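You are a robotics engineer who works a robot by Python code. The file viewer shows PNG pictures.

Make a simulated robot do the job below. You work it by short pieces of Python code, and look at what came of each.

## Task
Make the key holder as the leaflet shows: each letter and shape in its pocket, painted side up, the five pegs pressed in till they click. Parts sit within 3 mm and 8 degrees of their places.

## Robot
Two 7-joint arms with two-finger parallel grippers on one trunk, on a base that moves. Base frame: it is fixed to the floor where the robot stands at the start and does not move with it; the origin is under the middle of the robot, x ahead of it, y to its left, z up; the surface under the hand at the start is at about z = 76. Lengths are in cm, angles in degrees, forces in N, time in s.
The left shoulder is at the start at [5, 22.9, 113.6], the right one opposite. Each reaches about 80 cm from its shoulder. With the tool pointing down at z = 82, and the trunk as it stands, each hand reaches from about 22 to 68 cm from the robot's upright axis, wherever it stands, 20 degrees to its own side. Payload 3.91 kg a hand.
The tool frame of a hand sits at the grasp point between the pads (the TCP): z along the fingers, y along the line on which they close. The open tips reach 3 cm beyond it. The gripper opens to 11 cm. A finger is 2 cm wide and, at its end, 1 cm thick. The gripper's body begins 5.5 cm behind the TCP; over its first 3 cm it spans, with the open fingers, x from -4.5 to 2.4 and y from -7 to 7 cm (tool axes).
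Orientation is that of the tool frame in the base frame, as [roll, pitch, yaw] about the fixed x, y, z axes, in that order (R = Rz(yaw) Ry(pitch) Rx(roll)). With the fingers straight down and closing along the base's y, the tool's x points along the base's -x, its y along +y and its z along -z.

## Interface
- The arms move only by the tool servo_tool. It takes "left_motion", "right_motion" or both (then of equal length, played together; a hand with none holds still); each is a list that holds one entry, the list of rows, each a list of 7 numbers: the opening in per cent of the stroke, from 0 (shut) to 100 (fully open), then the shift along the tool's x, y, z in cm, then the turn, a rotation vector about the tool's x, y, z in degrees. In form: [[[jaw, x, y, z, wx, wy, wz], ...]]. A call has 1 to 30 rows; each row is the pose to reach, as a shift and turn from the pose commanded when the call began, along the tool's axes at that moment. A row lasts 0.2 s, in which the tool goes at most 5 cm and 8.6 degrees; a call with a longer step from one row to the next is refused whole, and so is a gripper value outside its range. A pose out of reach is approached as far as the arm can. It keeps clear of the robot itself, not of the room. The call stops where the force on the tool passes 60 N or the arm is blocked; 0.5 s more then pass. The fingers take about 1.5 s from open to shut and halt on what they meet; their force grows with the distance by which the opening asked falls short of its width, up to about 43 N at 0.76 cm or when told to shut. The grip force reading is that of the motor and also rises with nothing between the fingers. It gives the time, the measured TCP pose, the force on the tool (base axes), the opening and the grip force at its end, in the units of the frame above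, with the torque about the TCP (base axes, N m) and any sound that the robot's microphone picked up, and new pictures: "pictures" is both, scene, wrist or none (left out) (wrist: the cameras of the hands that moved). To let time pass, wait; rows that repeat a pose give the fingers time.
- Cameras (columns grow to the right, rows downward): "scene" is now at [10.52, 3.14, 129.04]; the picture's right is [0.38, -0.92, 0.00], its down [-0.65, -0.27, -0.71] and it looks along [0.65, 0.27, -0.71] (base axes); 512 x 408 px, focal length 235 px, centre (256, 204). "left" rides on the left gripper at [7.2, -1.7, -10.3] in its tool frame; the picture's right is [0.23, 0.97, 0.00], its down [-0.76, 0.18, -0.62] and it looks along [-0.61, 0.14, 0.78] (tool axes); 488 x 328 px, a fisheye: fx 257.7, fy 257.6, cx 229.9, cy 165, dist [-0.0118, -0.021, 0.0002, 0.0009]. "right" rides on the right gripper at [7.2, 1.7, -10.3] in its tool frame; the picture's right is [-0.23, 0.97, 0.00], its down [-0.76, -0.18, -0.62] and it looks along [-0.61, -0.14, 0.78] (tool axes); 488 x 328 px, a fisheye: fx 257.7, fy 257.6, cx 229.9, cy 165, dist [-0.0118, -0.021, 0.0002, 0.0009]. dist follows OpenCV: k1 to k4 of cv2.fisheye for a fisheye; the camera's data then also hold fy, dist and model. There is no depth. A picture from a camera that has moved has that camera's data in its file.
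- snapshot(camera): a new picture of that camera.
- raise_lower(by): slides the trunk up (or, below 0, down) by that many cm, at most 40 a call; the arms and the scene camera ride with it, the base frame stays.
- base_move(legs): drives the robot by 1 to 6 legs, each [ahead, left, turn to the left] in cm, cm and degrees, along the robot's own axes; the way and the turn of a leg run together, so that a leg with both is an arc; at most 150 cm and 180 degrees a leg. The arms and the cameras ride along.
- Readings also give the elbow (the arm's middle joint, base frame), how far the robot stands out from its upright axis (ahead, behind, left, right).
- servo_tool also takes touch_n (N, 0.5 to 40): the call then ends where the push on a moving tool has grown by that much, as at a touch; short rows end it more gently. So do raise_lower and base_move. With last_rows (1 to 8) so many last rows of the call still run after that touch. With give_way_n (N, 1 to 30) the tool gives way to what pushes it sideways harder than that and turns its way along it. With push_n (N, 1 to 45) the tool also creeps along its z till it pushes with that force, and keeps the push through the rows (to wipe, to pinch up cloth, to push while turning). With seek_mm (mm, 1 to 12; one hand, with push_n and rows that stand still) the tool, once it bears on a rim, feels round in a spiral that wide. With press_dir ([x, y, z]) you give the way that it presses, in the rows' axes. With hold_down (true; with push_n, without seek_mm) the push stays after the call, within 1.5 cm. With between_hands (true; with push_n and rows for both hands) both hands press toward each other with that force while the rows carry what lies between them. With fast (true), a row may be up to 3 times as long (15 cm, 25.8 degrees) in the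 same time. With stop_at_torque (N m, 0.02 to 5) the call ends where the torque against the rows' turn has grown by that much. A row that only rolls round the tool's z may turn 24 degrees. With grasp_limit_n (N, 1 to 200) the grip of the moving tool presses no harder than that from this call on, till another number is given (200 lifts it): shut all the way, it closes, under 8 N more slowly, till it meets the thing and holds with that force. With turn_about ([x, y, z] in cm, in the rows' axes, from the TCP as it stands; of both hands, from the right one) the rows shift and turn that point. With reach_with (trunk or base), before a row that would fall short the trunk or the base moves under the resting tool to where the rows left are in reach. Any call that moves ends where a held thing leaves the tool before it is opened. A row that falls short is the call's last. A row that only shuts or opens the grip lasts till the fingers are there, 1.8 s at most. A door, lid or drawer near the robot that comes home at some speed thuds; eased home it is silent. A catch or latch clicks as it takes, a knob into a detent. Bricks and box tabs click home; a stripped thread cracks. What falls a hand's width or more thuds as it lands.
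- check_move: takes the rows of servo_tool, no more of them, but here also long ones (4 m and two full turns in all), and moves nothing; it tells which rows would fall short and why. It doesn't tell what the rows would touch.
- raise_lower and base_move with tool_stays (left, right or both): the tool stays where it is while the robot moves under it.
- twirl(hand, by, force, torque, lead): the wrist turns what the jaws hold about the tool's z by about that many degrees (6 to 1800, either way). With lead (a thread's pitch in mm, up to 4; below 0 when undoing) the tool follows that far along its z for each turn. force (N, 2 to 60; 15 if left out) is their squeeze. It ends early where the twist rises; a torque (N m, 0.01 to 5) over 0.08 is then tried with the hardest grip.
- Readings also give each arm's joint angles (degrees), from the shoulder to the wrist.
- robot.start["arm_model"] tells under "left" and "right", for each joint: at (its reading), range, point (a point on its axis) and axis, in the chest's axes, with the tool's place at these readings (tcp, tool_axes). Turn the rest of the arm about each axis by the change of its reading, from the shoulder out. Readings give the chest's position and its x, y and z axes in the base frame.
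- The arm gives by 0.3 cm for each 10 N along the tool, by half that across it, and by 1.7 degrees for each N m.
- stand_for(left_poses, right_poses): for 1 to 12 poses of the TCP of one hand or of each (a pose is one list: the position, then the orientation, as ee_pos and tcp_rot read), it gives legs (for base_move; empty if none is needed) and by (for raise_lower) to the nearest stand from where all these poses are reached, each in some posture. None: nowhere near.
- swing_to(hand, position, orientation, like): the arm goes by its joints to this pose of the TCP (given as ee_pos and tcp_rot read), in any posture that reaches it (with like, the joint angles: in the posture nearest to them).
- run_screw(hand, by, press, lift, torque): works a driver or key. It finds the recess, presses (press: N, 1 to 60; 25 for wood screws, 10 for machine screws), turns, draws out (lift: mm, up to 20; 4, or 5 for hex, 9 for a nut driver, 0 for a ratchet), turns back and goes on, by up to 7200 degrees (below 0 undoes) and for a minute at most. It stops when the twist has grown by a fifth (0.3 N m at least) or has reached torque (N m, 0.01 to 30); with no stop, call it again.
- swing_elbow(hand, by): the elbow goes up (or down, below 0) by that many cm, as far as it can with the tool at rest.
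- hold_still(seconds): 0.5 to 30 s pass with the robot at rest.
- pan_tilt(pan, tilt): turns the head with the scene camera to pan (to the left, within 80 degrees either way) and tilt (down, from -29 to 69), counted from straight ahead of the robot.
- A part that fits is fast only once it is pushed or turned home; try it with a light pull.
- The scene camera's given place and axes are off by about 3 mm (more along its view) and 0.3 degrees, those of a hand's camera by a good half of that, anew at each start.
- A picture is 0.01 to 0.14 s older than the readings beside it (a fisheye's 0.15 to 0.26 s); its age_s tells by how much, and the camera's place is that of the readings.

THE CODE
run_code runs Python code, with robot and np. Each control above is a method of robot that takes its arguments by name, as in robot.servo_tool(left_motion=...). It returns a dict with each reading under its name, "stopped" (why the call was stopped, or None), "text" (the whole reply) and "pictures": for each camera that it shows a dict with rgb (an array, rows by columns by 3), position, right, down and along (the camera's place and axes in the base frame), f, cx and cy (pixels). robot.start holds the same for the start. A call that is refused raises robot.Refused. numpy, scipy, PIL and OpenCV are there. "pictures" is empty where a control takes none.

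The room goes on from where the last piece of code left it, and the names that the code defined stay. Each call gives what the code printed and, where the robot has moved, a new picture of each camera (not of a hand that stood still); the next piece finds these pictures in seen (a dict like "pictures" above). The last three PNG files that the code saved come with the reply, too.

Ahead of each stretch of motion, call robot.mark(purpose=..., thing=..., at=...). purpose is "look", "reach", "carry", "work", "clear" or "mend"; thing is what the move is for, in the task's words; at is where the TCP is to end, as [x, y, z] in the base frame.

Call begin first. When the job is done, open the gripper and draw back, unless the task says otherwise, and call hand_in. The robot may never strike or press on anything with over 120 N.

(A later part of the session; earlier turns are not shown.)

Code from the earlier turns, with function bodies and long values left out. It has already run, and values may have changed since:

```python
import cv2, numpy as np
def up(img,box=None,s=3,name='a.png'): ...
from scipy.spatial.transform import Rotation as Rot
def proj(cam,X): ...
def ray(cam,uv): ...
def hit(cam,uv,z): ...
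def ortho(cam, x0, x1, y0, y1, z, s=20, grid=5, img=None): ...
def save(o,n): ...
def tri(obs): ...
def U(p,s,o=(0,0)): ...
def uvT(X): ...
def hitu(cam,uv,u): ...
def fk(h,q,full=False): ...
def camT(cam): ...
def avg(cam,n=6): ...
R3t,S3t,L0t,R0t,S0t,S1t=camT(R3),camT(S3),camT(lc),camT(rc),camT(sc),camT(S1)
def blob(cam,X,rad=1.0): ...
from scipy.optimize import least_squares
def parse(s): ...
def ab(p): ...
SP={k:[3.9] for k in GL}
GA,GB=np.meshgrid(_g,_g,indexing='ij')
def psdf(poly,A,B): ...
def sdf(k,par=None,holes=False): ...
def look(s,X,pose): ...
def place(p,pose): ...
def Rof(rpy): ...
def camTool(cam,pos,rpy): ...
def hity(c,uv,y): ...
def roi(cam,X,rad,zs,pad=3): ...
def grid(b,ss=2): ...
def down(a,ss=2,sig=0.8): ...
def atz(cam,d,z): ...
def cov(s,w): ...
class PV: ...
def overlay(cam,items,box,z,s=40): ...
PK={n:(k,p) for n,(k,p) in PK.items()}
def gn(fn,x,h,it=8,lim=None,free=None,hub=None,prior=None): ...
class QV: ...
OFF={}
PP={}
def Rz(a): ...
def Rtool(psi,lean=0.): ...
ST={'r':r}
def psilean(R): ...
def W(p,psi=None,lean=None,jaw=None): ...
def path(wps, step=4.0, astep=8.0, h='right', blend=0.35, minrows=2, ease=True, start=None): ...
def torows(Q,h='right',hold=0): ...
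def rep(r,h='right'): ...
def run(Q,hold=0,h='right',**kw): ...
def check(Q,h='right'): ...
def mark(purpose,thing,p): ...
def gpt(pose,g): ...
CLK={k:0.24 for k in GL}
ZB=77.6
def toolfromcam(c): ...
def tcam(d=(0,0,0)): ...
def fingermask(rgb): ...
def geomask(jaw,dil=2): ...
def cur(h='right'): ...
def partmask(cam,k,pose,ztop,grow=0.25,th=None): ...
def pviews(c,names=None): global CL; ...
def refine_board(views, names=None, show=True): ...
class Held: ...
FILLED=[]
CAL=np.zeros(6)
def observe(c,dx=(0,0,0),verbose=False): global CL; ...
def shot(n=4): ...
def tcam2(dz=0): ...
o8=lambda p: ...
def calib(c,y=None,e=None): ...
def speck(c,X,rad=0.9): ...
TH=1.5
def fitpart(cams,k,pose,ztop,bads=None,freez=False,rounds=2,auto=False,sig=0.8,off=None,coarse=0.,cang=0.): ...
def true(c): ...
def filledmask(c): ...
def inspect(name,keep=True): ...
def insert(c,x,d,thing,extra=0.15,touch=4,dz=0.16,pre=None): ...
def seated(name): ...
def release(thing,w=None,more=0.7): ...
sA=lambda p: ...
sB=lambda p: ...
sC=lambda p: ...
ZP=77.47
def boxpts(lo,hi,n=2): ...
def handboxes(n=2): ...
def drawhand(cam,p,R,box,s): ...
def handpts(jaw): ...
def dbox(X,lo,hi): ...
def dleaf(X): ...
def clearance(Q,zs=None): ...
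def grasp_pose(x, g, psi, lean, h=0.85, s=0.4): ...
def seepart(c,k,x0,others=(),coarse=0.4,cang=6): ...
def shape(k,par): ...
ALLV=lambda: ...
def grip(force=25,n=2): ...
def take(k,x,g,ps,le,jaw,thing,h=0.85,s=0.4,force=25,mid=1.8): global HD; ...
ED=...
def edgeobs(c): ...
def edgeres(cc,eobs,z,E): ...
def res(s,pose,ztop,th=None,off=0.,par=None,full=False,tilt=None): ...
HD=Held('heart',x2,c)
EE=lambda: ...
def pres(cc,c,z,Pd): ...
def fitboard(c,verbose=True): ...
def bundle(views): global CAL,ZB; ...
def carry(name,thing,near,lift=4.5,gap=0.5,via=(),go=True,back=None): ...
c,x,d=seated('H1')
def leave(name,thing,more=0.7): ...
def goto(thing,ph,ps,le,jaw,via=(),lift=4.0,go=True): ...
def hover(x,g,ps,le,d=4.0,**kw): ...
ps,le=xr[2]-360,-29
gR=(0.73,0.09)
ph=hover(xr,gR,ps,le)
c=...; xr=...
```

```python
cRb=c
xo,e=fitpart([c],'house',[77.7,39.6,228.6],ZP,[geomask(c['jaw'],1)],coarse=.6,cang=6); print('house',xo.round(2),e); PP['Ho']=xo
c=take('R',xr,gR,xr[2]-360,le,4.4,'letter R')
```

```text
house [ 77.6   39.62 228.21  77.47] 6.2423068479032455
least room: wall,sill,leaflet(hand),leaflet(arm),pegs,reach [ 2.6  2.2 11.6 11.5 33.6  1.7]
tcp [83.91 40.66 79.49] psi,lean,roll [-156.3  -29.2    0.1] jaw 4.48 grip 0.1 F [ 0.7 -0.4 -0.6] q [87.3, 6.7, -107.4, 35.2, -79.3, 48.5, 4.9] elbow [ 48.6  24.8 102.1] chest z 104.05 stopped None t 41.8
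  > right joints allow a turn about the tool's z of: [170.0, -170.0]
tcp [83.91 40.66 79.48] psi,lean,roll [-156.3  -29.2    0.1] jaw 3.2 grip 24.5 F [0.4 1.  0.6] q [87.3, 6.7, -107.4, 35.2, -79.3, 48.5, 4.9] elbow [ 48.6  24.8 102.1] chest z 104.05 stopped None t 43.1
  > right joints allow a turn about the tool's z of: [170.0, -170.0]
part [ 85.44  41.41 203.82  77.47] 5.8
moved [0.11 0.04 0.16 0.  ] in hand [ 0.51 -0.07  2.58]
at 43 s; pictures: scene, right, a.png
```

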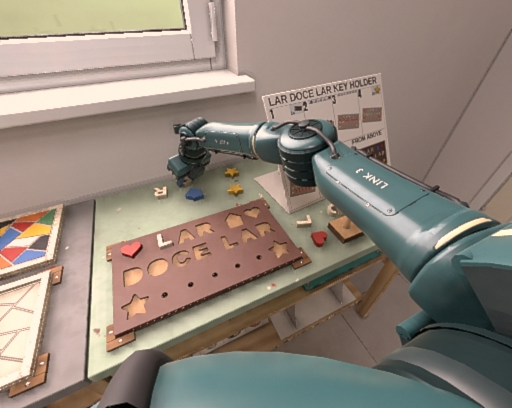

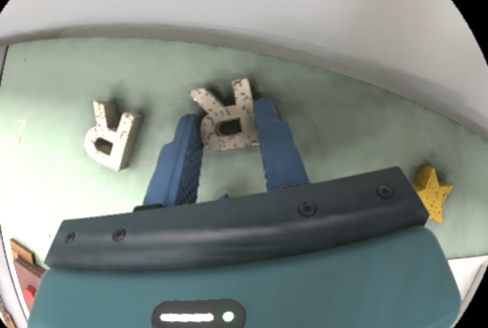

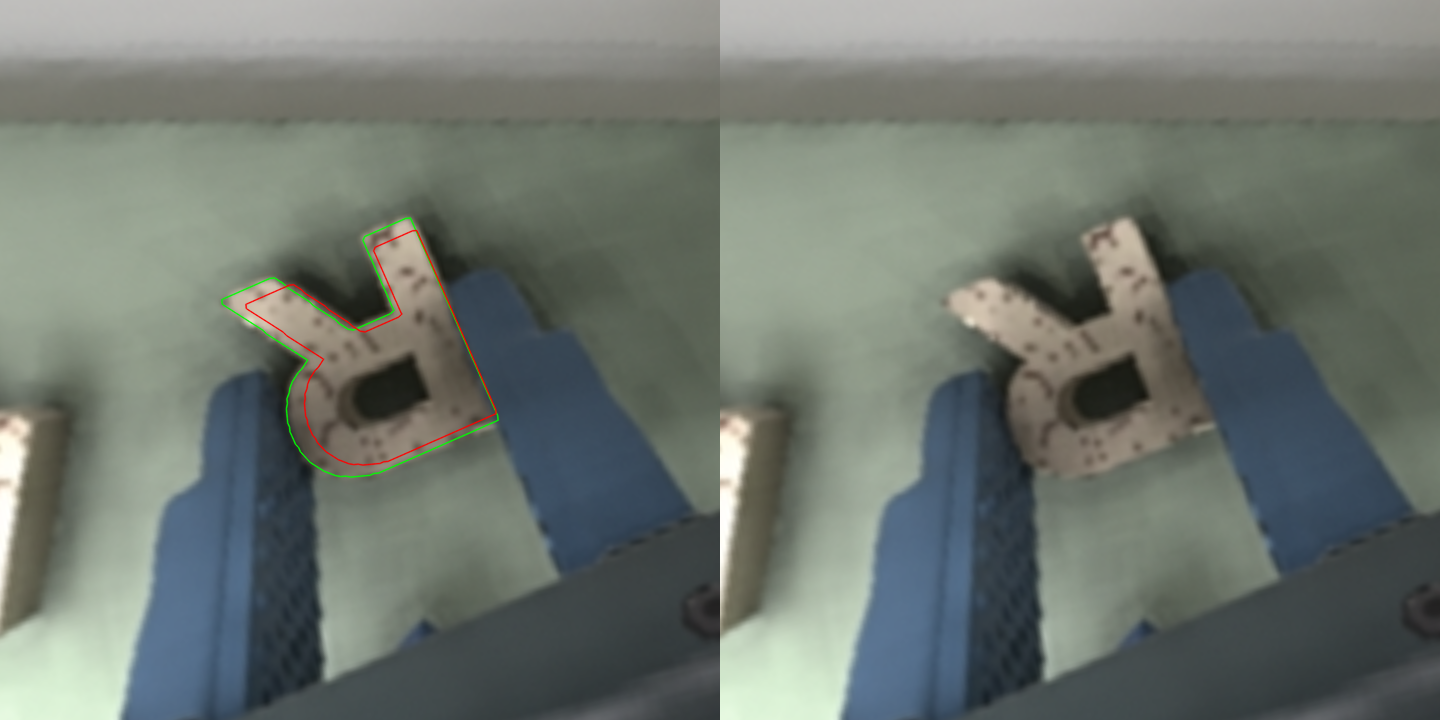

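```python
if carry('R1','letter R',0):
    c,x,d=inspect('R1')
```

```text
target [64.57 41.16 81.55] -0.2 -29.2
least room: wall,sill,leaflet(hand),leaflet(arm),pegs,reach [ 3.3  1.5  5.2  6.4 28.3  1.7]
check: every row is in reach
tcp [64.46 41.04 81.54] psi,lean,roll [ -0.2 -29.3  -0. ] jaw 3.2 grip 24.5 F [ 1.   0.5 -0.6] q [85.7, 6.3, -94.6, 41.7, -71.6, 107.1, -142.6] elbow [ 48.2  25.3 101.8] chest z 104.05 stopped None t 48.2
  > right joints allow a turn about the tool's z of: [320.0, -30.0]
board ['A1', 'R1', 'Ho', 'H2', 'D', 'O', 'C', 'E', 'L2', 'A2', 'R2'] {'back': 14} [ 0.05 -0.12  0.05 -0.02  0.01 -0.01] rms 3.03
expected [62.8  40.86 -0.03 79.59] seen [62.82 40.86 -0.08 79.59] 8.0 pocket [62.87 41.1   0.  ] to go [0.05 0.23 0.08] gap 0.55
at 48 s; pictures: scene, right, a.png
```

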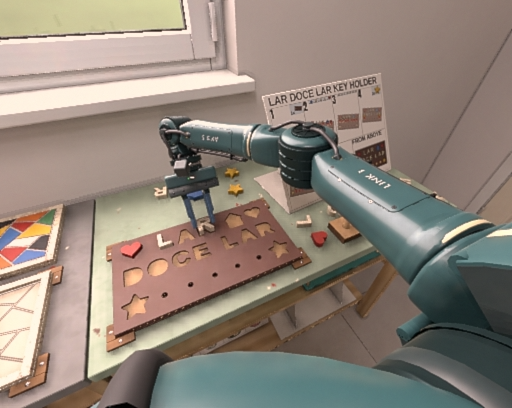

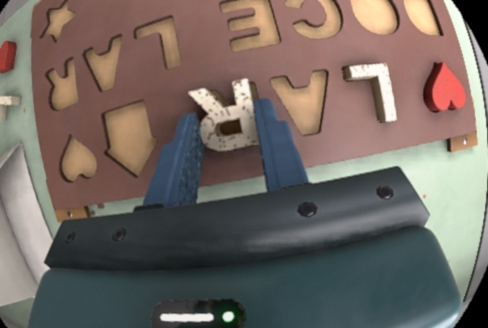

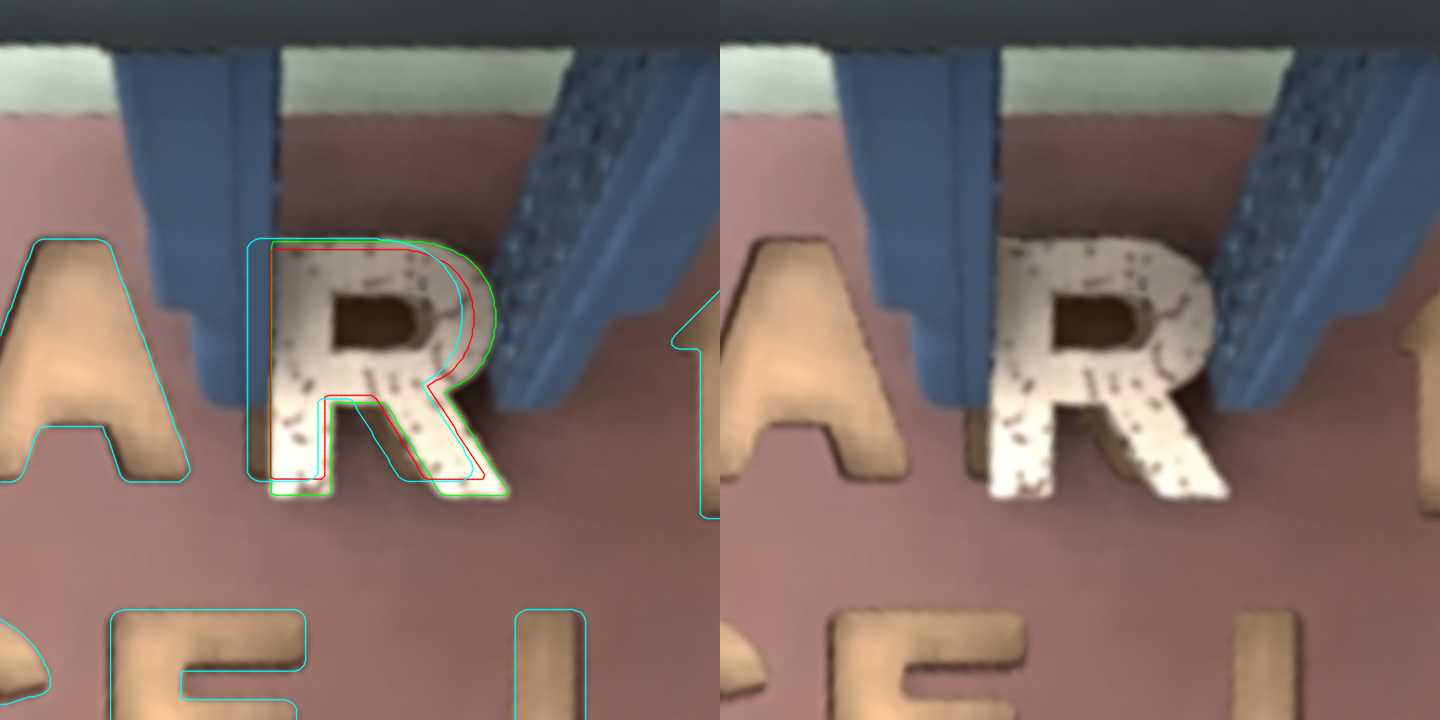

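```python
def prune(c,tol=0.2):
    for n in list(c['obs']):
        uv,Wm=c['obs'][n]; D=hit(c,uv,ZB)[:2]-PK[n][1][:2]
        if np.linalg.norm(D)>tol and np.linalg.norm(Wm@D)>3: print('drop',n,D.round(2)); del c['obs'][n]
_fb=fitboard
def fitboard(c,verbose=True):
    _fb(c,False); prune(c); sg=np.array([.12,.12,.1,.1,.1,.1]); Pd={n:p[:2] for n,(k,p) in PK.items()}
    def fn(e):
        cc=dict(c); cc.update(calib(c,None,e)); return np.r_[e/sg,pres(cc,c,ZB,Pd),edgeres(cc,c['eobs'],ZB,EE())]
    f=least_squares(fn,c['e'],loss='soft_l1',f_scale=1.5); c['e']=f.x; c.update(calib(c))
    if verbose: print('board',list(c['obs']),{n:len(v) for n,v in c['eobs'].items()},c['e'].round(2),'rms',f.fun[6:].std().round(2))
# the house's outline from its top view
v=QV(cRb,'house',PP['Ho'][:3],ZP,geomask(cRb['jaw'],1)); vs=[p for cc in ALLV() if cc is not R0t for p in pviews(cc,['Ho'])]
y,r=gn(lambda y:np.concatenate([v.res(y[:3],ZP,par=list(y[3:7]),off=0)]+[p.res(np.r_[y[7:9],0],cl=y[9],par=list(y[3:7])) for p in vs]),np.r_[PP['Ho'][:3],1.77,2.2,2.82,5.05,PK['Ho'][1][:2],.15],[.02,.02,.8,.03,.03,.03,.03,.02,.02,.02]); print('house',y.round(2))
SP['house']=list(y[3:7]); OFF['house']=0.; CLK['house']=y[9]; PK['Ho'][1][:2]=y[7:9]; PP['Ho'][:3]=y[:3]
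for cc in ALLV(): observe(cc); prune(cc); edgeobs(cc)
old=calib(HD.ref); bundle(ALLV())
def rehold():
    c=HD.ref; c.update(calib(c)); x2,e=fitpart([c],HD.k,HD.x[:3],ZP,[geomask(c['jaw'],1)]); HD.set(x2,c); HD.x=x2
rehold()
c,x,d=inspect('R1',keep=False)
```

```text
house [ 77.66  39.63 228.42   1.71   2.12   2.77   4.9   62.89  33.5    0.2 ]
drop R1 [-0.74  0.05]
cal [-0.124  0.095  0.04  -0.148 -0.027  0.013 77.54 ] edges [66.895 45.888 61.878 23.885  0.   ] rms 0.39
{'H1': [62.81, 57.61], 'L1': [62.8, 50.47], 'A1': [62.81, 45.96], 'R1': [62.8, 41.16], 'Ho': [62.81, 33.58], 'H2': [62.82, 28.07], 'D': [56.58, 57.98], 'O': [56.58, 53.15], 'C': [56.58, 48.22], 'E': [56.6, 43.64], 'L2': [56.6, 37.03], 'A2': [56.61, 32.55], 'R2': [56.59, 27.76], 'S1': [49.73, 58.07], 'S2': [49.78, 27.58], 'P1': [49.56, 52.88], 'P2': [49.58, 47.84], 'P3': [49.62, 42.85], 'P4': [49.62, 37.82], 'P5': [49.65, 32.82]}
board ['A1', 'Ho', 'H2', 'D', 'O', 'C', 'E', 'L2', 'A2', 'R2'] {'back': 11} [ 0.07 -0.1   0.05 -0.02  0.01 -0.  ] rms 0.34
expected [62.73 40.94 -0.03 79.58] seen [62.75 40.94 -0.06 79.58] 8.0 pocket [62.8  41.16  0.  ] to go [0.05 0.22 0.06] gap 0.54
at 48 s; pictures: a.png
```

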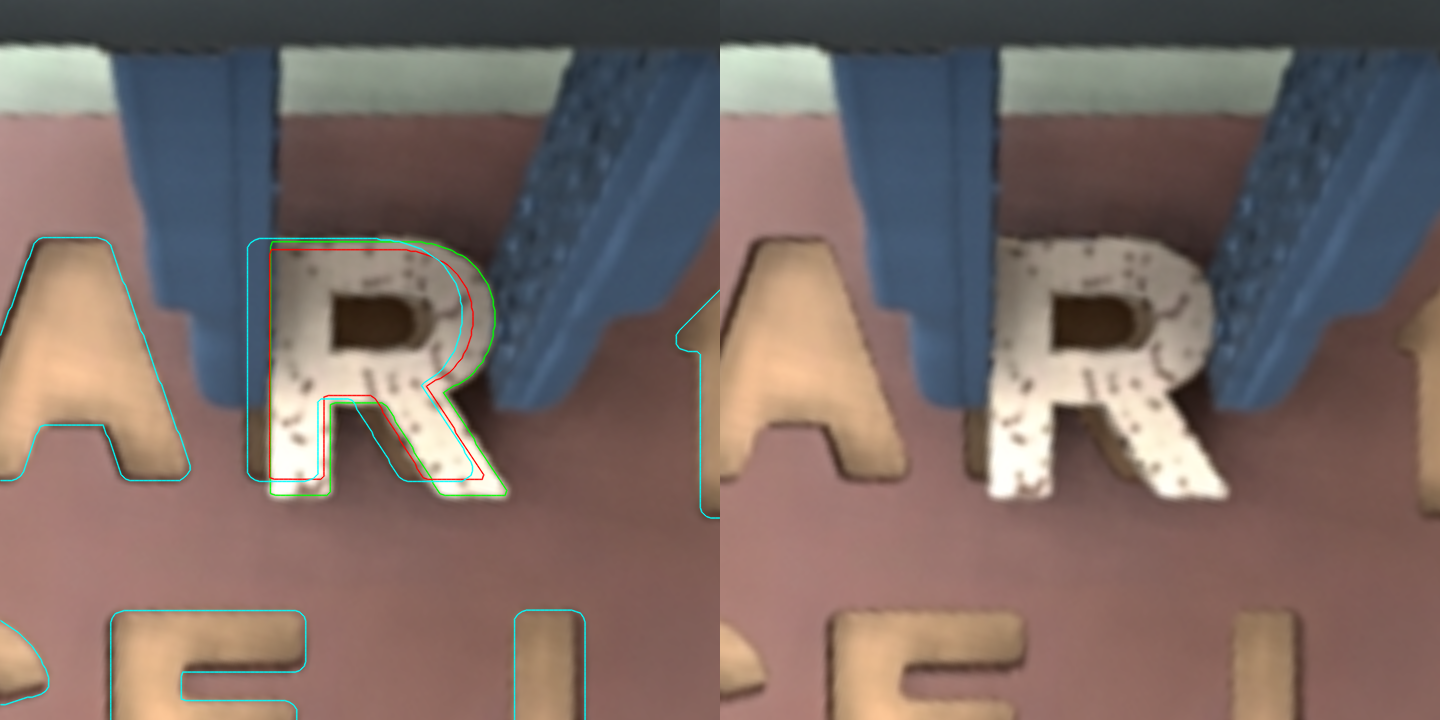

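```python
insert(c,x,d,'letter R')
c,x,d=seated('R1')
```

```text
tcp [64.51 41.09 80.92] psi,lean,roll [ -0.3 -29.3  -0. ] jaw 3.2 grip 25.2 F [ 0.9 -0.6 -0.3] q [85.0, 5.6, -94.8, 40.7, -71.9, 106.6, -143.0] elbow [ 48.5  25.6 101.4] chest z 104.05 stopped stopped in row 8 (right hand): the force on the tool changed by as much as was asked; the commanded pose now lies on the row's line, as far along as the tool got t 50.3
  > right joints allow a turn about the tool's z of: [320.0, -30.0]
  > stopped in row 8 (right hand): the force on the tool changed by as much as was asked; the commanded pose now lies on the row's line, as far along as the tool got
mean F None torque [-0.01, -0.03, -0.03]
board ['A1', 'Ho', 'H2', 'D', 'O', 'C', 'E', 'L2', 'A2', 'R2'] {'back': 7} [ 0.07  0.06 -0.08  0.02 -0.    0.03] rms 0.47
expected [62.78 41.15 -0.13 78.84] seen [62.8  41.15 -0.11 78.84] 8.2 pocket [62.8  41.16  0.  ] to go [0.   0.   0.11] gap -0.2
sunk 0.2
at 50 s; pictures: scene, right, a.png
```

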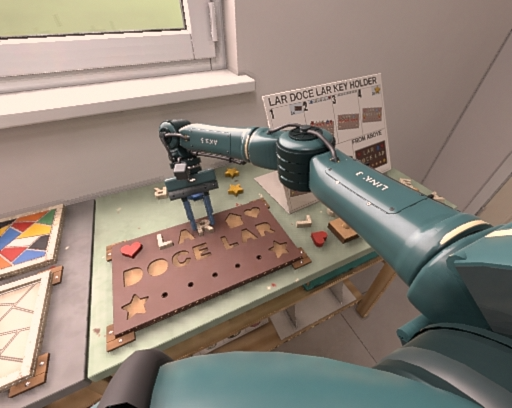

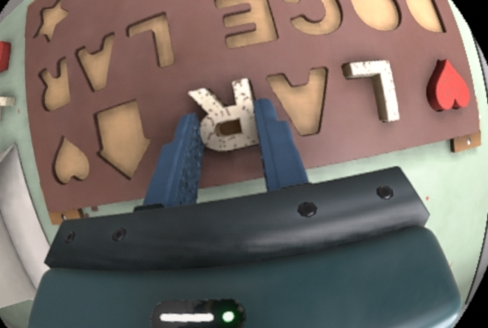

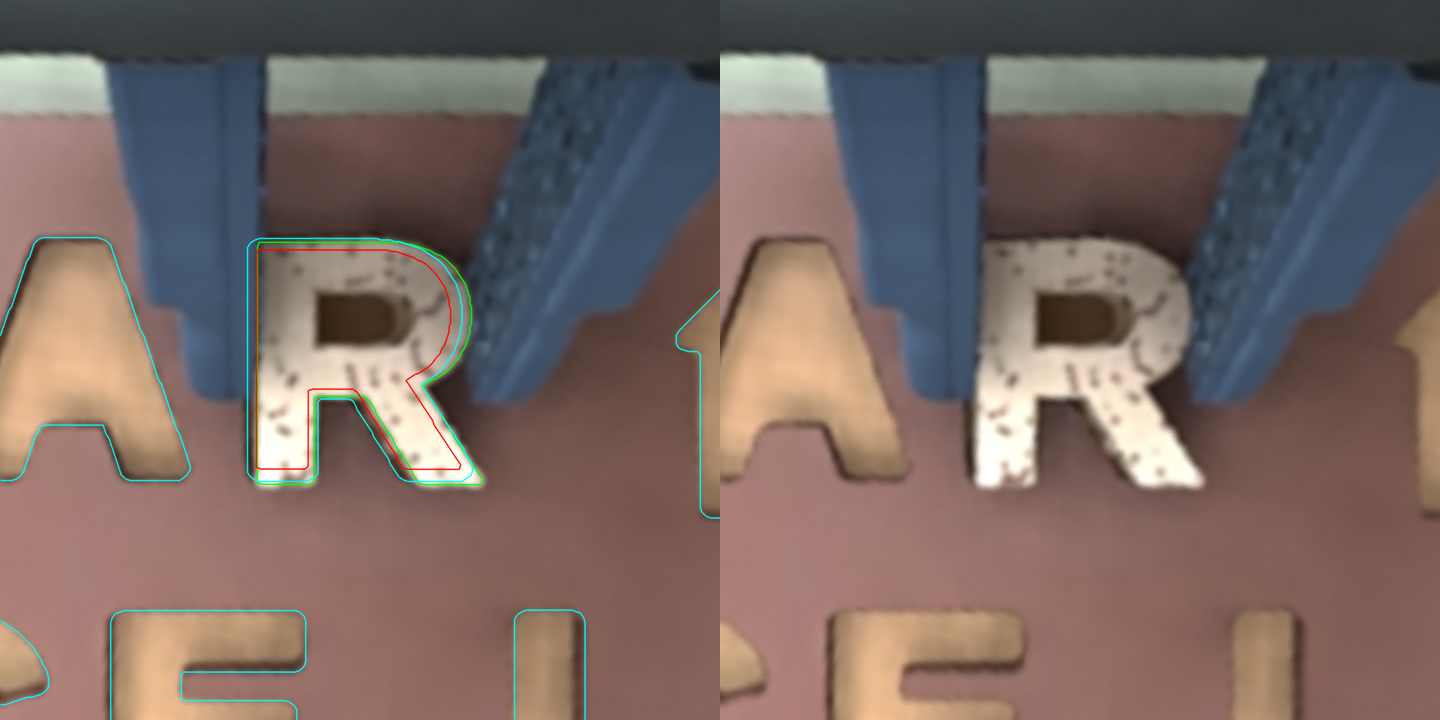

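```python
xb=x
leave('R1','letter R')
c=shot(); c['bad']|=filledmask(c); fitboard(c); cR1=c
xa,e=fitpart([c],'R',xb[:3],xb[3],[geomask(c['jaw'],1)],freez=True); print(xb.round(2),xa.round(2),e)
xo=PP['Ho']; ps,le=xo[2]-360,-20; gH=(-1.0,0)
ph=hover(xo,gH,ps,le,s=0.6,h=0.8)
if goto('house',ph,ps,le,4.9):
    c=shot(); xo=seepart(c,'house',xo)
```

```text
tcp [64.5  41.09 80.92] psi,lean,roll [ -0.3 -29.3  -0. ] jaw 3.89 grip 0.0 F [0.7 0.3 0. ] q [85.0, 5.6, -94.8, 40.7, -71.9, 106.6, -143.0] elbow [ 48.5  25.6 101.4] chest z 104.05 stopped None t 51.3
  > right joints allow a turn about the tool's z of: [320.0, -30.0]
board ['A1', 'Ho', 'H2', 'D', 'O', 'C', 'E', 'L2', 'A2', 'R2'] {'back': 7} [ 0.07  0.07 -0.08  0.04 -0.01  0.04] rms 0.43
[62.8  41.15 -0.11 78.84] [62.8  41.18  0.05 78.59] 7.952460013814168
least room: wall,sill,leaflet(hand),leaflet(arm),pegs,reach [ 7.4  3.7  6.7  7.5 28.1  0.6]
check: every row is in reach
tcp [76.9  39.08 83.58] psi,lean,roll [-131.5  -19.8    0.1] jaw 4.8 grip 0.1 F [ 0.5 -0.3  0.5] q [91.7, 19.4, -99.6, 55.7, -78.7, 64.1, -13.9] elbow [ 47.4  18.3 104.6] chest z 104.05 stopped None t 56.1
  > right joints allow a turn about the tool's z of: [190.0, -150.0]
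part [ 77.75  39.68 228.54  77.47] 6.6
at 56 s; pictures: scene, right, a.png
```

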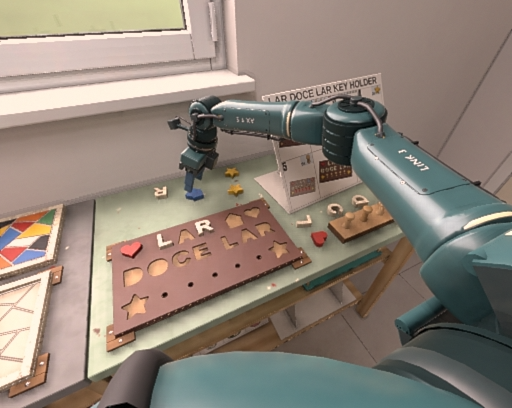

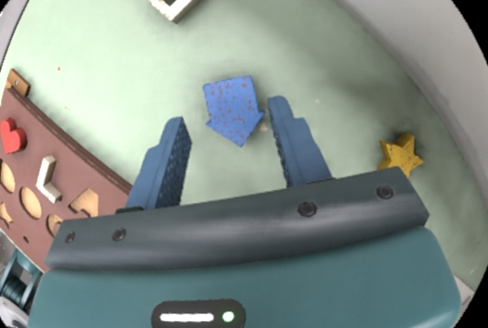

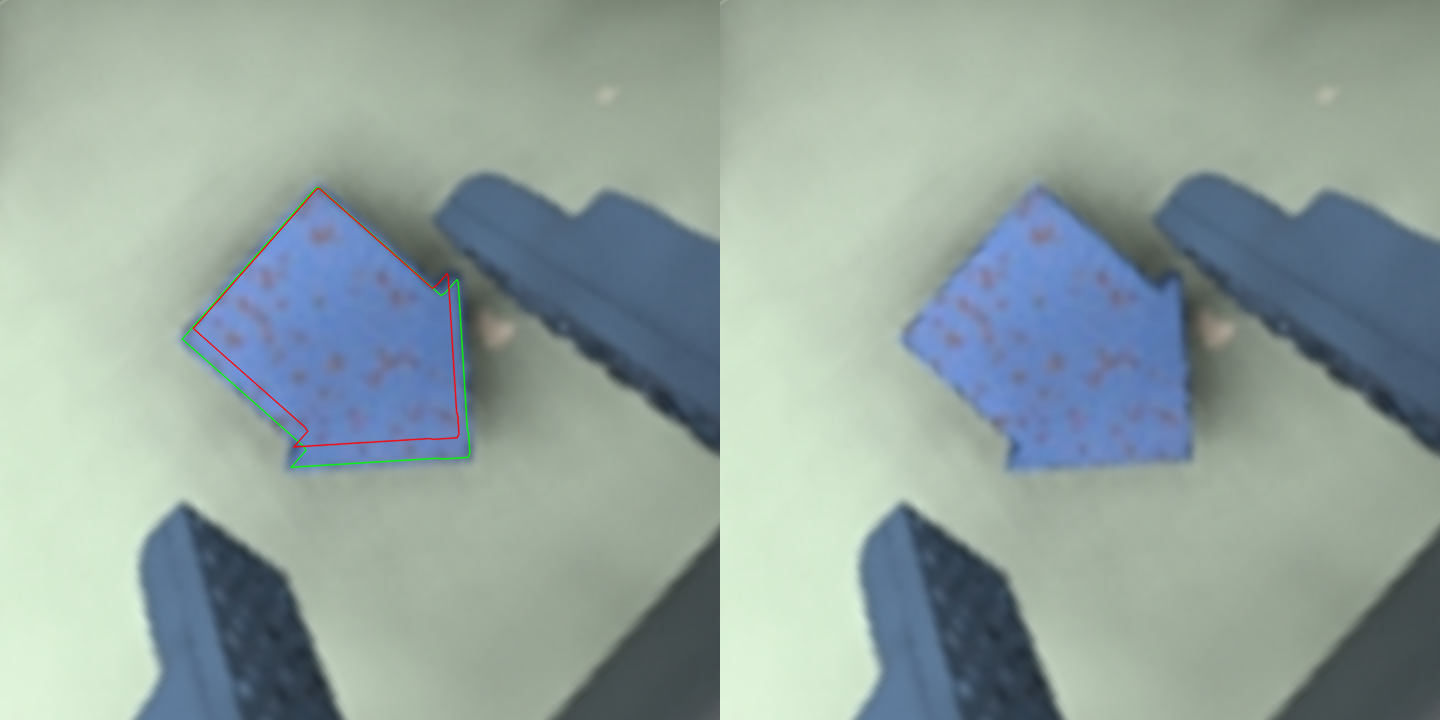

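```python
c=take('house',xo,(-1.15,0),xo[2]-360,le,4.9,'house',h=0.8,s=0.6)
if c is not None and 3.1<ST['r']['right_grip_width']<3.7:
    if carry('Ho','house',0):
        c,x,d=inspect('Ho')
```

```text
least room: wall,sill,leaflet(hand),leaflet(arm),pegs,reach [ 6.3  4.   9.5  9.8 32.3  3.7]
tcp [78.09 39.95 79.88] psi,lean,roll [-131.4  -20.3   -0.1] jaw 4.8 grip 0.1 F [0.3 0.  0.1] q [87.4, 15.6, -99.7, 49.3, -79.3, 61.0, -17.0] elbow [ 47.6  20.1 102.4] chest z 104.05 stopped None t 58.4
  > right joints allow a turn about the tool's z of: [190.0, -150.0]
tcp [78.09 39.97 79.88] psi,lean,roll [-131.4  -20.3   -0. ] jaw 3.43 grip 23.0 F [-0.2  0.1  0.3] q [87.4, 15.6, -99.7, 49.2, -79.3, 61.0, -17.0] elbow [ 47.6  20.1 102.4] chest z 104.05 stopped None t 59.5
  > right joints allow a turn about the tool's z of: [190.0, -150.0]
part [ 77.91  39.69 228.49  77.47] 6.5
moved [ 0.16  0.   -0.05  0.  ] in hand [-1.15  0.05  2.14]
target [62.48 33.53 81.95] 0.1 -20.3
least room: wall,sill,leaflet(hand),leaflet(arm),pegs,reach [ 6.6  3.8  5.5  5.7 20.9  4.3]
check: every row is in reach
tcp [62.24 33.42 82.  ] psi,lean,roll [  0.3 -20.4   0.1] jaw 3.43 grip 23.3 F [0.1 0.2 0. ] q [87.5, 26.8, -94.3, 70.2, -76.4, 99.2, -136.3] elbow [ 46.1  14.4 102.6] chest z 104.07 stopped None t 64.0
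  > right joints allow a turn about the tool's z of: [320.0, -30.0]
board ['A1', 'H2', 'O', 'C', 'E', 'L2', 'A2', 'R2', 'S2'] {'back': 6, 'right': 13} [ 0.12 -0.07 -0.25  0.01  0.02 -0.02] rms 0.64
expected [62.69 33.4   0.13 79.34] seen [62.72 33.4   0.64 79.34] 6.3 pocket [62.81 33.58  0.  ] to go [ 0.1   0.18 -0.64] gap 0.3
at 64 s; pictures: scene, right, a.png
```

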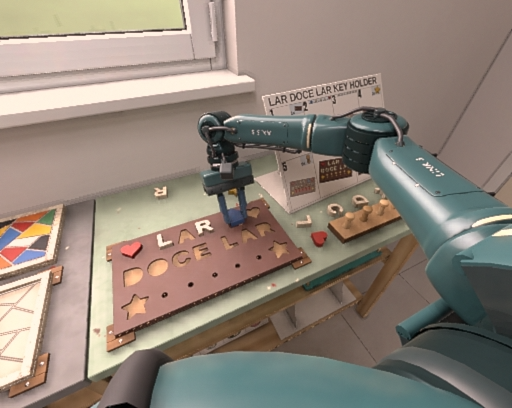

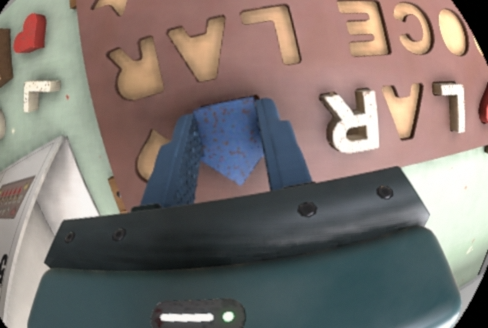

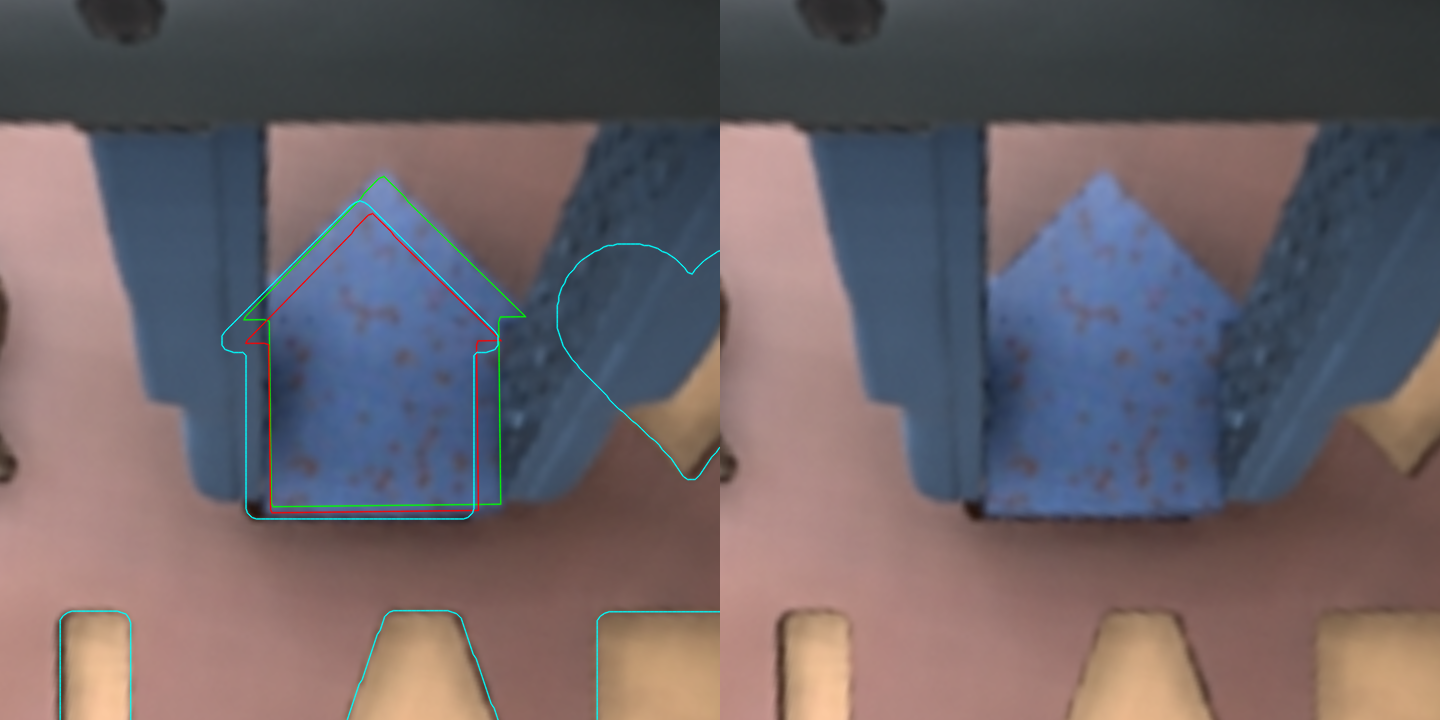

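```python
d[2]=-0.3
insert(c,x,d,'house',extra=0.3)
c,x,d=seated('Ho')
```

```text
tcp [62.55 33.61 80.99] psi,lean,roll [ -0.2 -20.5   0.2] jaw 3.43 grip 23.1 F [0.1 0.2 0.7] q [86.7, 26.2, -94.4, 69.1, -76.8, 98.5, -136.3] elbow [ 46.1  14.9 102.1] chest z 104.06 stopped stopped in row 10 (right hand): the force on the tool changed by as much as was asked; the commanded pose now lies on the row's line, as far along as the tool got t 66.6
  > right joints allow a turn about the tool's z of: [320.0, -30.0]
  > stopped in row 10 (right hand): the force on the tool changed by as much as was asked; the commanded pose now lies on the row's line, as far along as the tool got
mean F None torque [-0.04, 0.04, 0.03]
drop Ho [-0.31  0.78]
board ['A1', 'H2', 'O', 'C', 'E', 'L2', 'A2', 'R2', 'S2'] {'back': 7, 'right': 13} [ 0.03 -0.05 -0.05  0.09  0.02 -0.06] rms 0.66
expected [62.9  33.6  -0.42 78.53] seen [62.86 33.62 -0.2  78.53] 6.7 pocket [62.81 33.58  0.  ] to go [-0.05 -0.03  0.2 ] gap -0.51
sunk 0.51
at 67 s; pictures: scene, right, a.png
```

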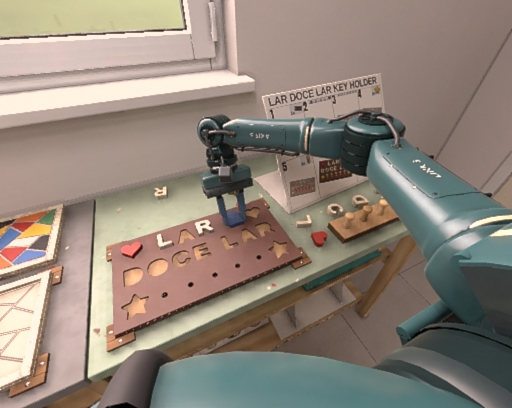

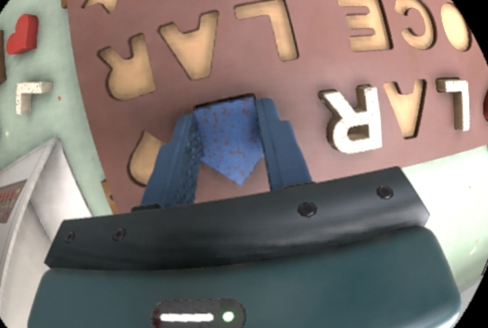

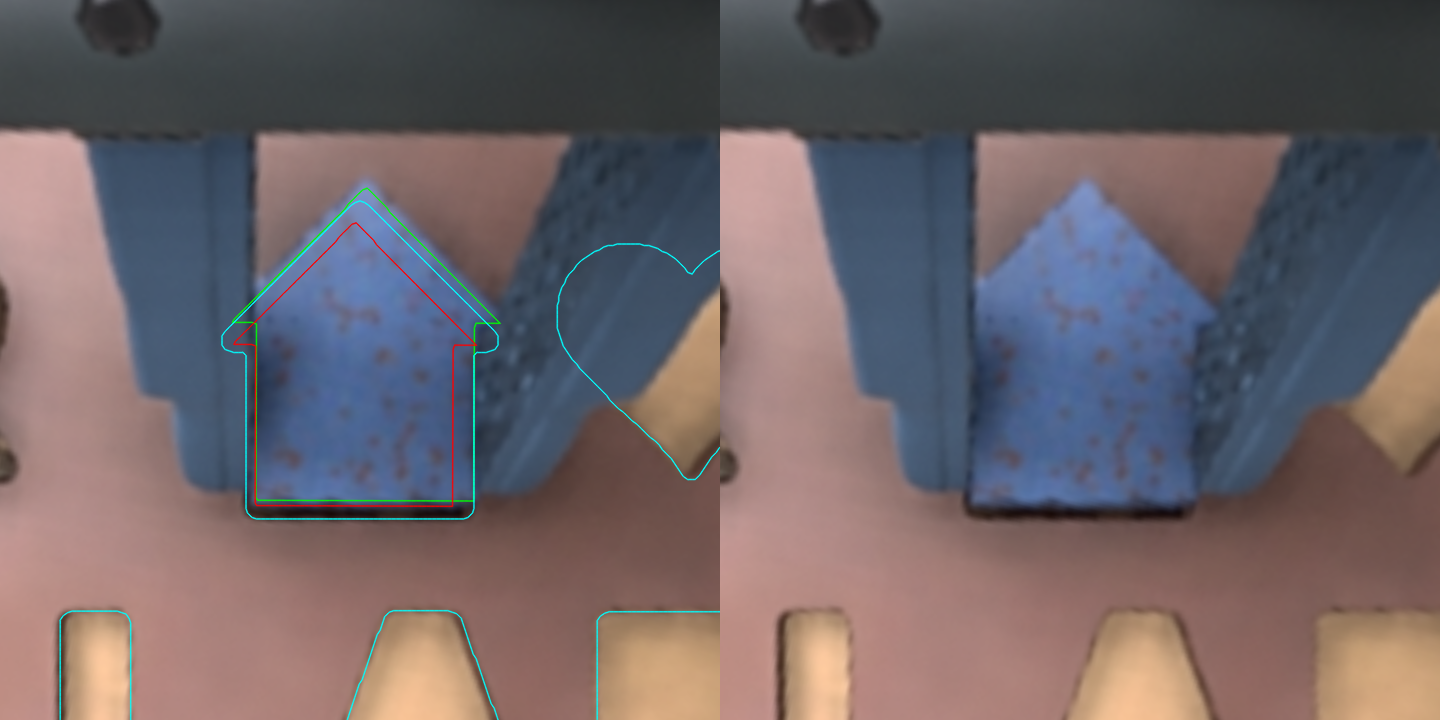

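```python
leave('Ho','house')
def support(k,ang,lat,half=0.93):
    # closing line at angle ang (part frame), offset lat across it: middle point and width between two flat pads
    m=sdf(k)<=OFF[k]; a,b=GA[m],GB[m]; e=np.array([np.cos(np.radians(ang)),np.sin(np.radians(ang))]); n=np.array([-e[1],e[0]])
    t=a*e[0]+b*e[1]; l=a*n[0]+b*n[1]; t=t[np.abs(l-lat)<=half]
    return e*(t.max()+t.min())/2+n*lat,t.max()-t.min()
xq=PP['Hr'].copy(); xq[:2]+=[0.1,0.15]; ps,le=xq[2]-90,0; g,w=support('heart',0,0); print(g,w)
ph=hover(xq,g,ps,le,h=0.8)
if goto('heart',ph,ps,le,w+1.4):
    c=shot(); xq=seepart(c,'heart',xq); cHr=c
```

```text
tcp [62.55 33.61 80.99] psi,lean,roll [ -0.2 -20.5   0.2] jaw 4.11 grip 0.0 F [0.1 0.9 0.7] q [86.7, 26.2, -94.4, 69.1, -76.8, 98.5, -136.3] elbow [ 46.1  14.9 102.1] chest z 104.07 stopped None t 67.5
  > right joints allow a turn about the tool's z of: [320.0, -30.0]
[-0.05  0.  ] 3.6
least room: wall,sill,leaflet(hand),leaflet(arm),pegs,reach [15.1 11.   3.1  6.4  3.   7.9]
check: right hand would fall short: row 23, 24, 25, 26, 27, 28, 29, 30 (row 23: joint 6, 7 at its end (1 is at the shoulder); short by 0.6 cm and 130.0 degrees; another posture of the arm reaches the last pose; with reach_with the robot looks for a place from which the rows are in reach)
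at 68 s; pictures: scene, right
```

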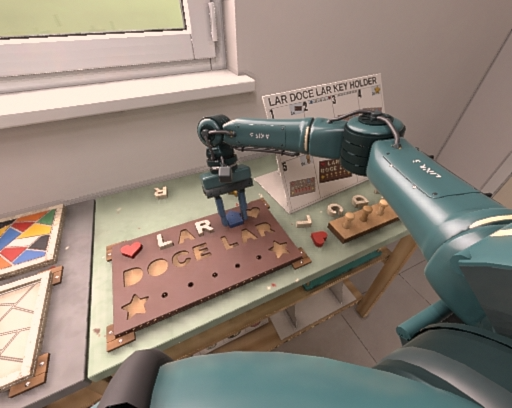

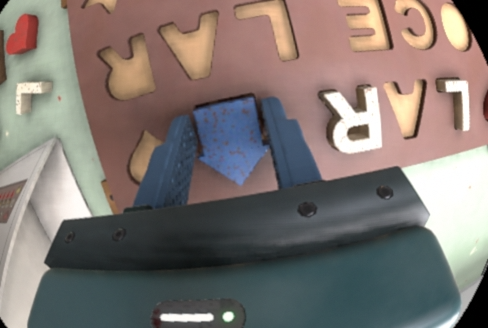

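```python
def torows(Q,h='right',hold=0):
    p0,R0=cur(h); rows=[]; prev=np.zeros(3)
    for q in Q:
        rv=Rot.from_matrix(R0.T@Rtool(q[3],q[4])).as_rotvec(degrees=True); n=np.linalg.norm(rv)
        if n>1e-6: rv=min((rv,rv*(1-360/n)),key=lambda a:np.linalg.norm(a-prev))
        prev=rv; rows.append([float(np.clip(q[5]/11*100,0,100))]+(R0.T@(q[:3]-p0)).tolist()+rv.tolist())
    return rows+[rows[-1]]*hold
def plan(wps,step=3.5):
    for a in (8.,9.5,11.,13.):
        Q=path(wps,step=step,astep=a)
        if len(Q)<=28: break
    return Q,({'fast':True} if a>8 else {})
def goto(thing,ph,ps,le,jaw,via=(),lift=4.0,go=True,purpose='reach'):
    p0,R0=cur(); Q,kw=plan([W(p0-R0[:,2]/(-R0[2,2])*lift)]+list(via)+[W(ph,ps,le,jaw)]); clearance(Q); ck=check(Q); print(len(Q),kw)
    if go and 'every row' in ck['text']:
        mark(purpose,thing,ph); run(Q,hold=2,**kw); return True
    return False
def carry(name,thing,near,lift=4.5,gap=0.5,via=(),go=True,back=None):
    p0,R0=cur(); pk=PK[name][1]
    p,ps,le=HD.tool(np.r_[pk,ZB+gap+TH],near); print('target',p.round(2),round(ps,1),round(le,1))
    up_=-R0[:,2]/(-R0[2,2])*lift if back is None else np.array([back[0],back[1],lift])
    Q,kw=plan([W(p0+up_)]+list(via)+[W(p+[0,0,2.6],ps,le),W(p)]); clearance(Q); ck=check(Q); print(len(Q),kw)
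    if go and 'every row' in ck['text']:
        mark('carry',thing,p); run(Q,hold=2,**kw); return True
    return False
if goto('heart',ph,ps,le,w+1.4,via=[W([53,24,85.5],-150,-5)]):
    c=shot(); xq=seepart(c,'heart',xq); cHr=c
```

```text
least room: wall,sill,leaflet(hand),leaflet(arm),pegs,reach [15.3 11.2  4.4  7.   3.   8. ]
check: every row is in reach
28 {'fast': True}
tcp [49.24 17.2  83.64] psi,lean,roll [121.3   0.2   0.4] jaw 4.94 grip 0.1 F [-0.3  0.2 -0.6] q [96.8, 76.2, -100.0, 122.1, -90.4, 85.9, 104.6] elbow [ 26.9  -2.9 104.7] chest z 103.84 stopped None t 73.6
  > right joints allow a turn about the tool's z of: [60.0, -270.0]
part [  49.38   17.18 -148.55   77.47] 5.9
at 74 s; pictures: scene, right, a.png
```

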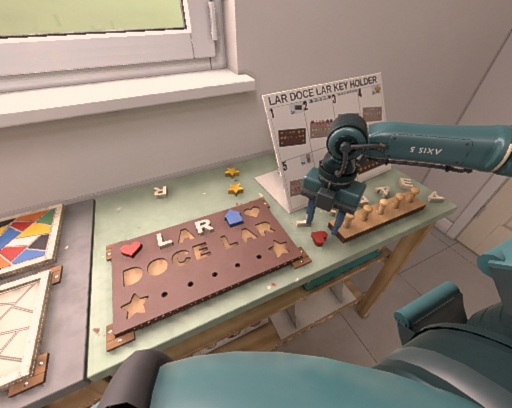

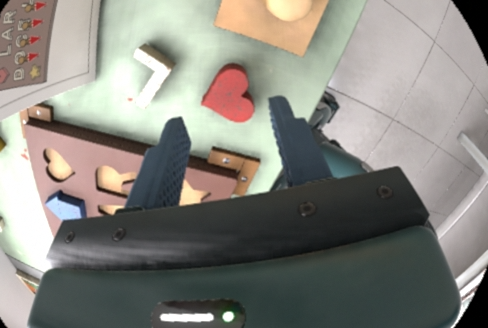

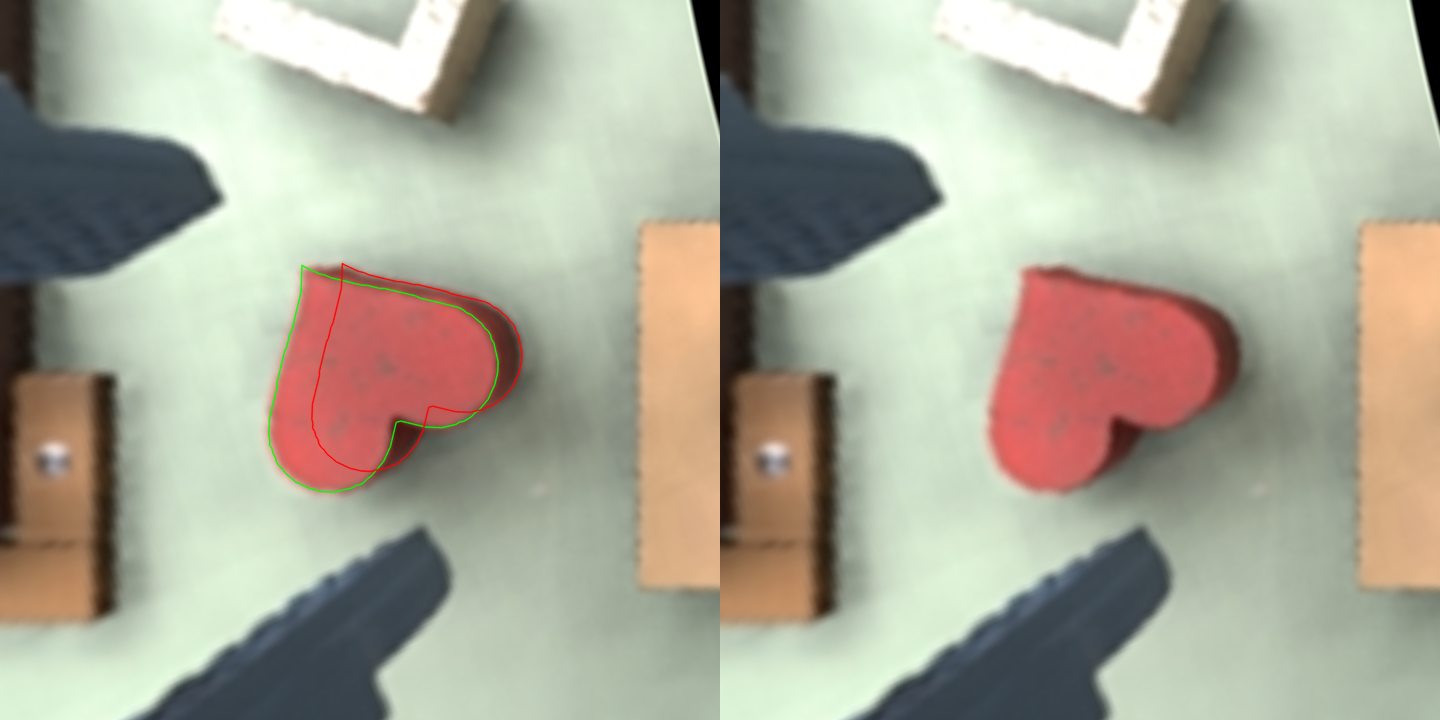

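```python
c=take('heart',xq,g,xq[2]-90,0,w+1.2,'heart',h=0.8)
import shutil; shutil.copy('a.png','b.png')
if c is not None and 3.3<ST['r']['right_grip_width']<3.9:
    if carry('H2','heart',-90):
        c,x,d=inspect('H2')
        print('free z',fitpart([c],HD.k,x[:3],x[3],[geomask(c['jaw'],1)],freez=True))
```

```text
least room: wall,sill,leaflet(hand),leaflet(arm),pegs,reach [34.5 31.   6.5 15.9  2.9 27.2]
tcp [49.5  17.22 79.64] psi,lean,roll [121.7  -0.   -0.1] jaw 4.83 grip 0.1 F [ 0.9  0.3 -0.1] q [91.7, 74.6, -102.4, 120.6, -95.2, 80.8, 104.6] elbow [ 27.6  -3.1 103.5] chest z 103.84 stopped None t 75.6
  > right joints allow a turn about the tool's z of: [60.0, -270.0]
tcp [49.51 17.22 79.63] psi,lean,roll [121.7  -0.   -0.1] jaw 3.51 grip 25.8 F [-0.7 -0.6 -0.7] q [91.7, 74.6, -102.4, 120.6, -95.2, 80.7, 104.6] elbow [ 27.6  -3.1 103.5] chest z 103.84 stopped None t 76.8
  > right joints allow a turn about the tool's z of: [60.0, -270.0]
part [  49.45   17.17 -149.08   77.47] 4.5
moved [ 0.07 -0.01 -0.53  0.  ] in hand [0.01 0.07 2.16]
target [62.76 28.06 81.7 ] -89.2 -0.0
least room: wall,sill,leaflet(hand),leaflet(arm),pegs,reach [21.6 18.3  1.9  8.2  3.  15.5]
check: every row is in reach
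22 {}
tcp [62.58 28.14 81.85] psi,lean,roll [-88.9   0.3   0.2] jaw 3.51 grip 22.2 F [-1.1 -0.8 -0.3] q [91.6, 43.0, -98.0, 92.0, -89.1, 83.3, -42.1] elbow [ 41.4   7.  104.4] chest z 104.03 stopped None t 81.9
  > right joints allow a turn about the tool's z of: [210.0, -130.0]
board ['H2', 'L2', 'A2', 'R2', 'S2', 'P4', 'P5'] {'back': 5, 'front': 3, 'right': 4} [-0.08 -0.13 -0.19  0.03  0.07 -0.51] rms 1.98
expected [62.55 28.01 -0.17 79.5 ] seen [62.49 28.    1.24 79.5 ] 5.3 pocket [62.82 28.07  0.  ] to go [ 0.34  0.07 -1.24] gap 0.46
free z (array([62.47913668, 27.98000758,  1.15090087, 79.45536599]), np.float64(5.267780852776225))
at 82 s; pictures: scene, right, b.png, a.png
```

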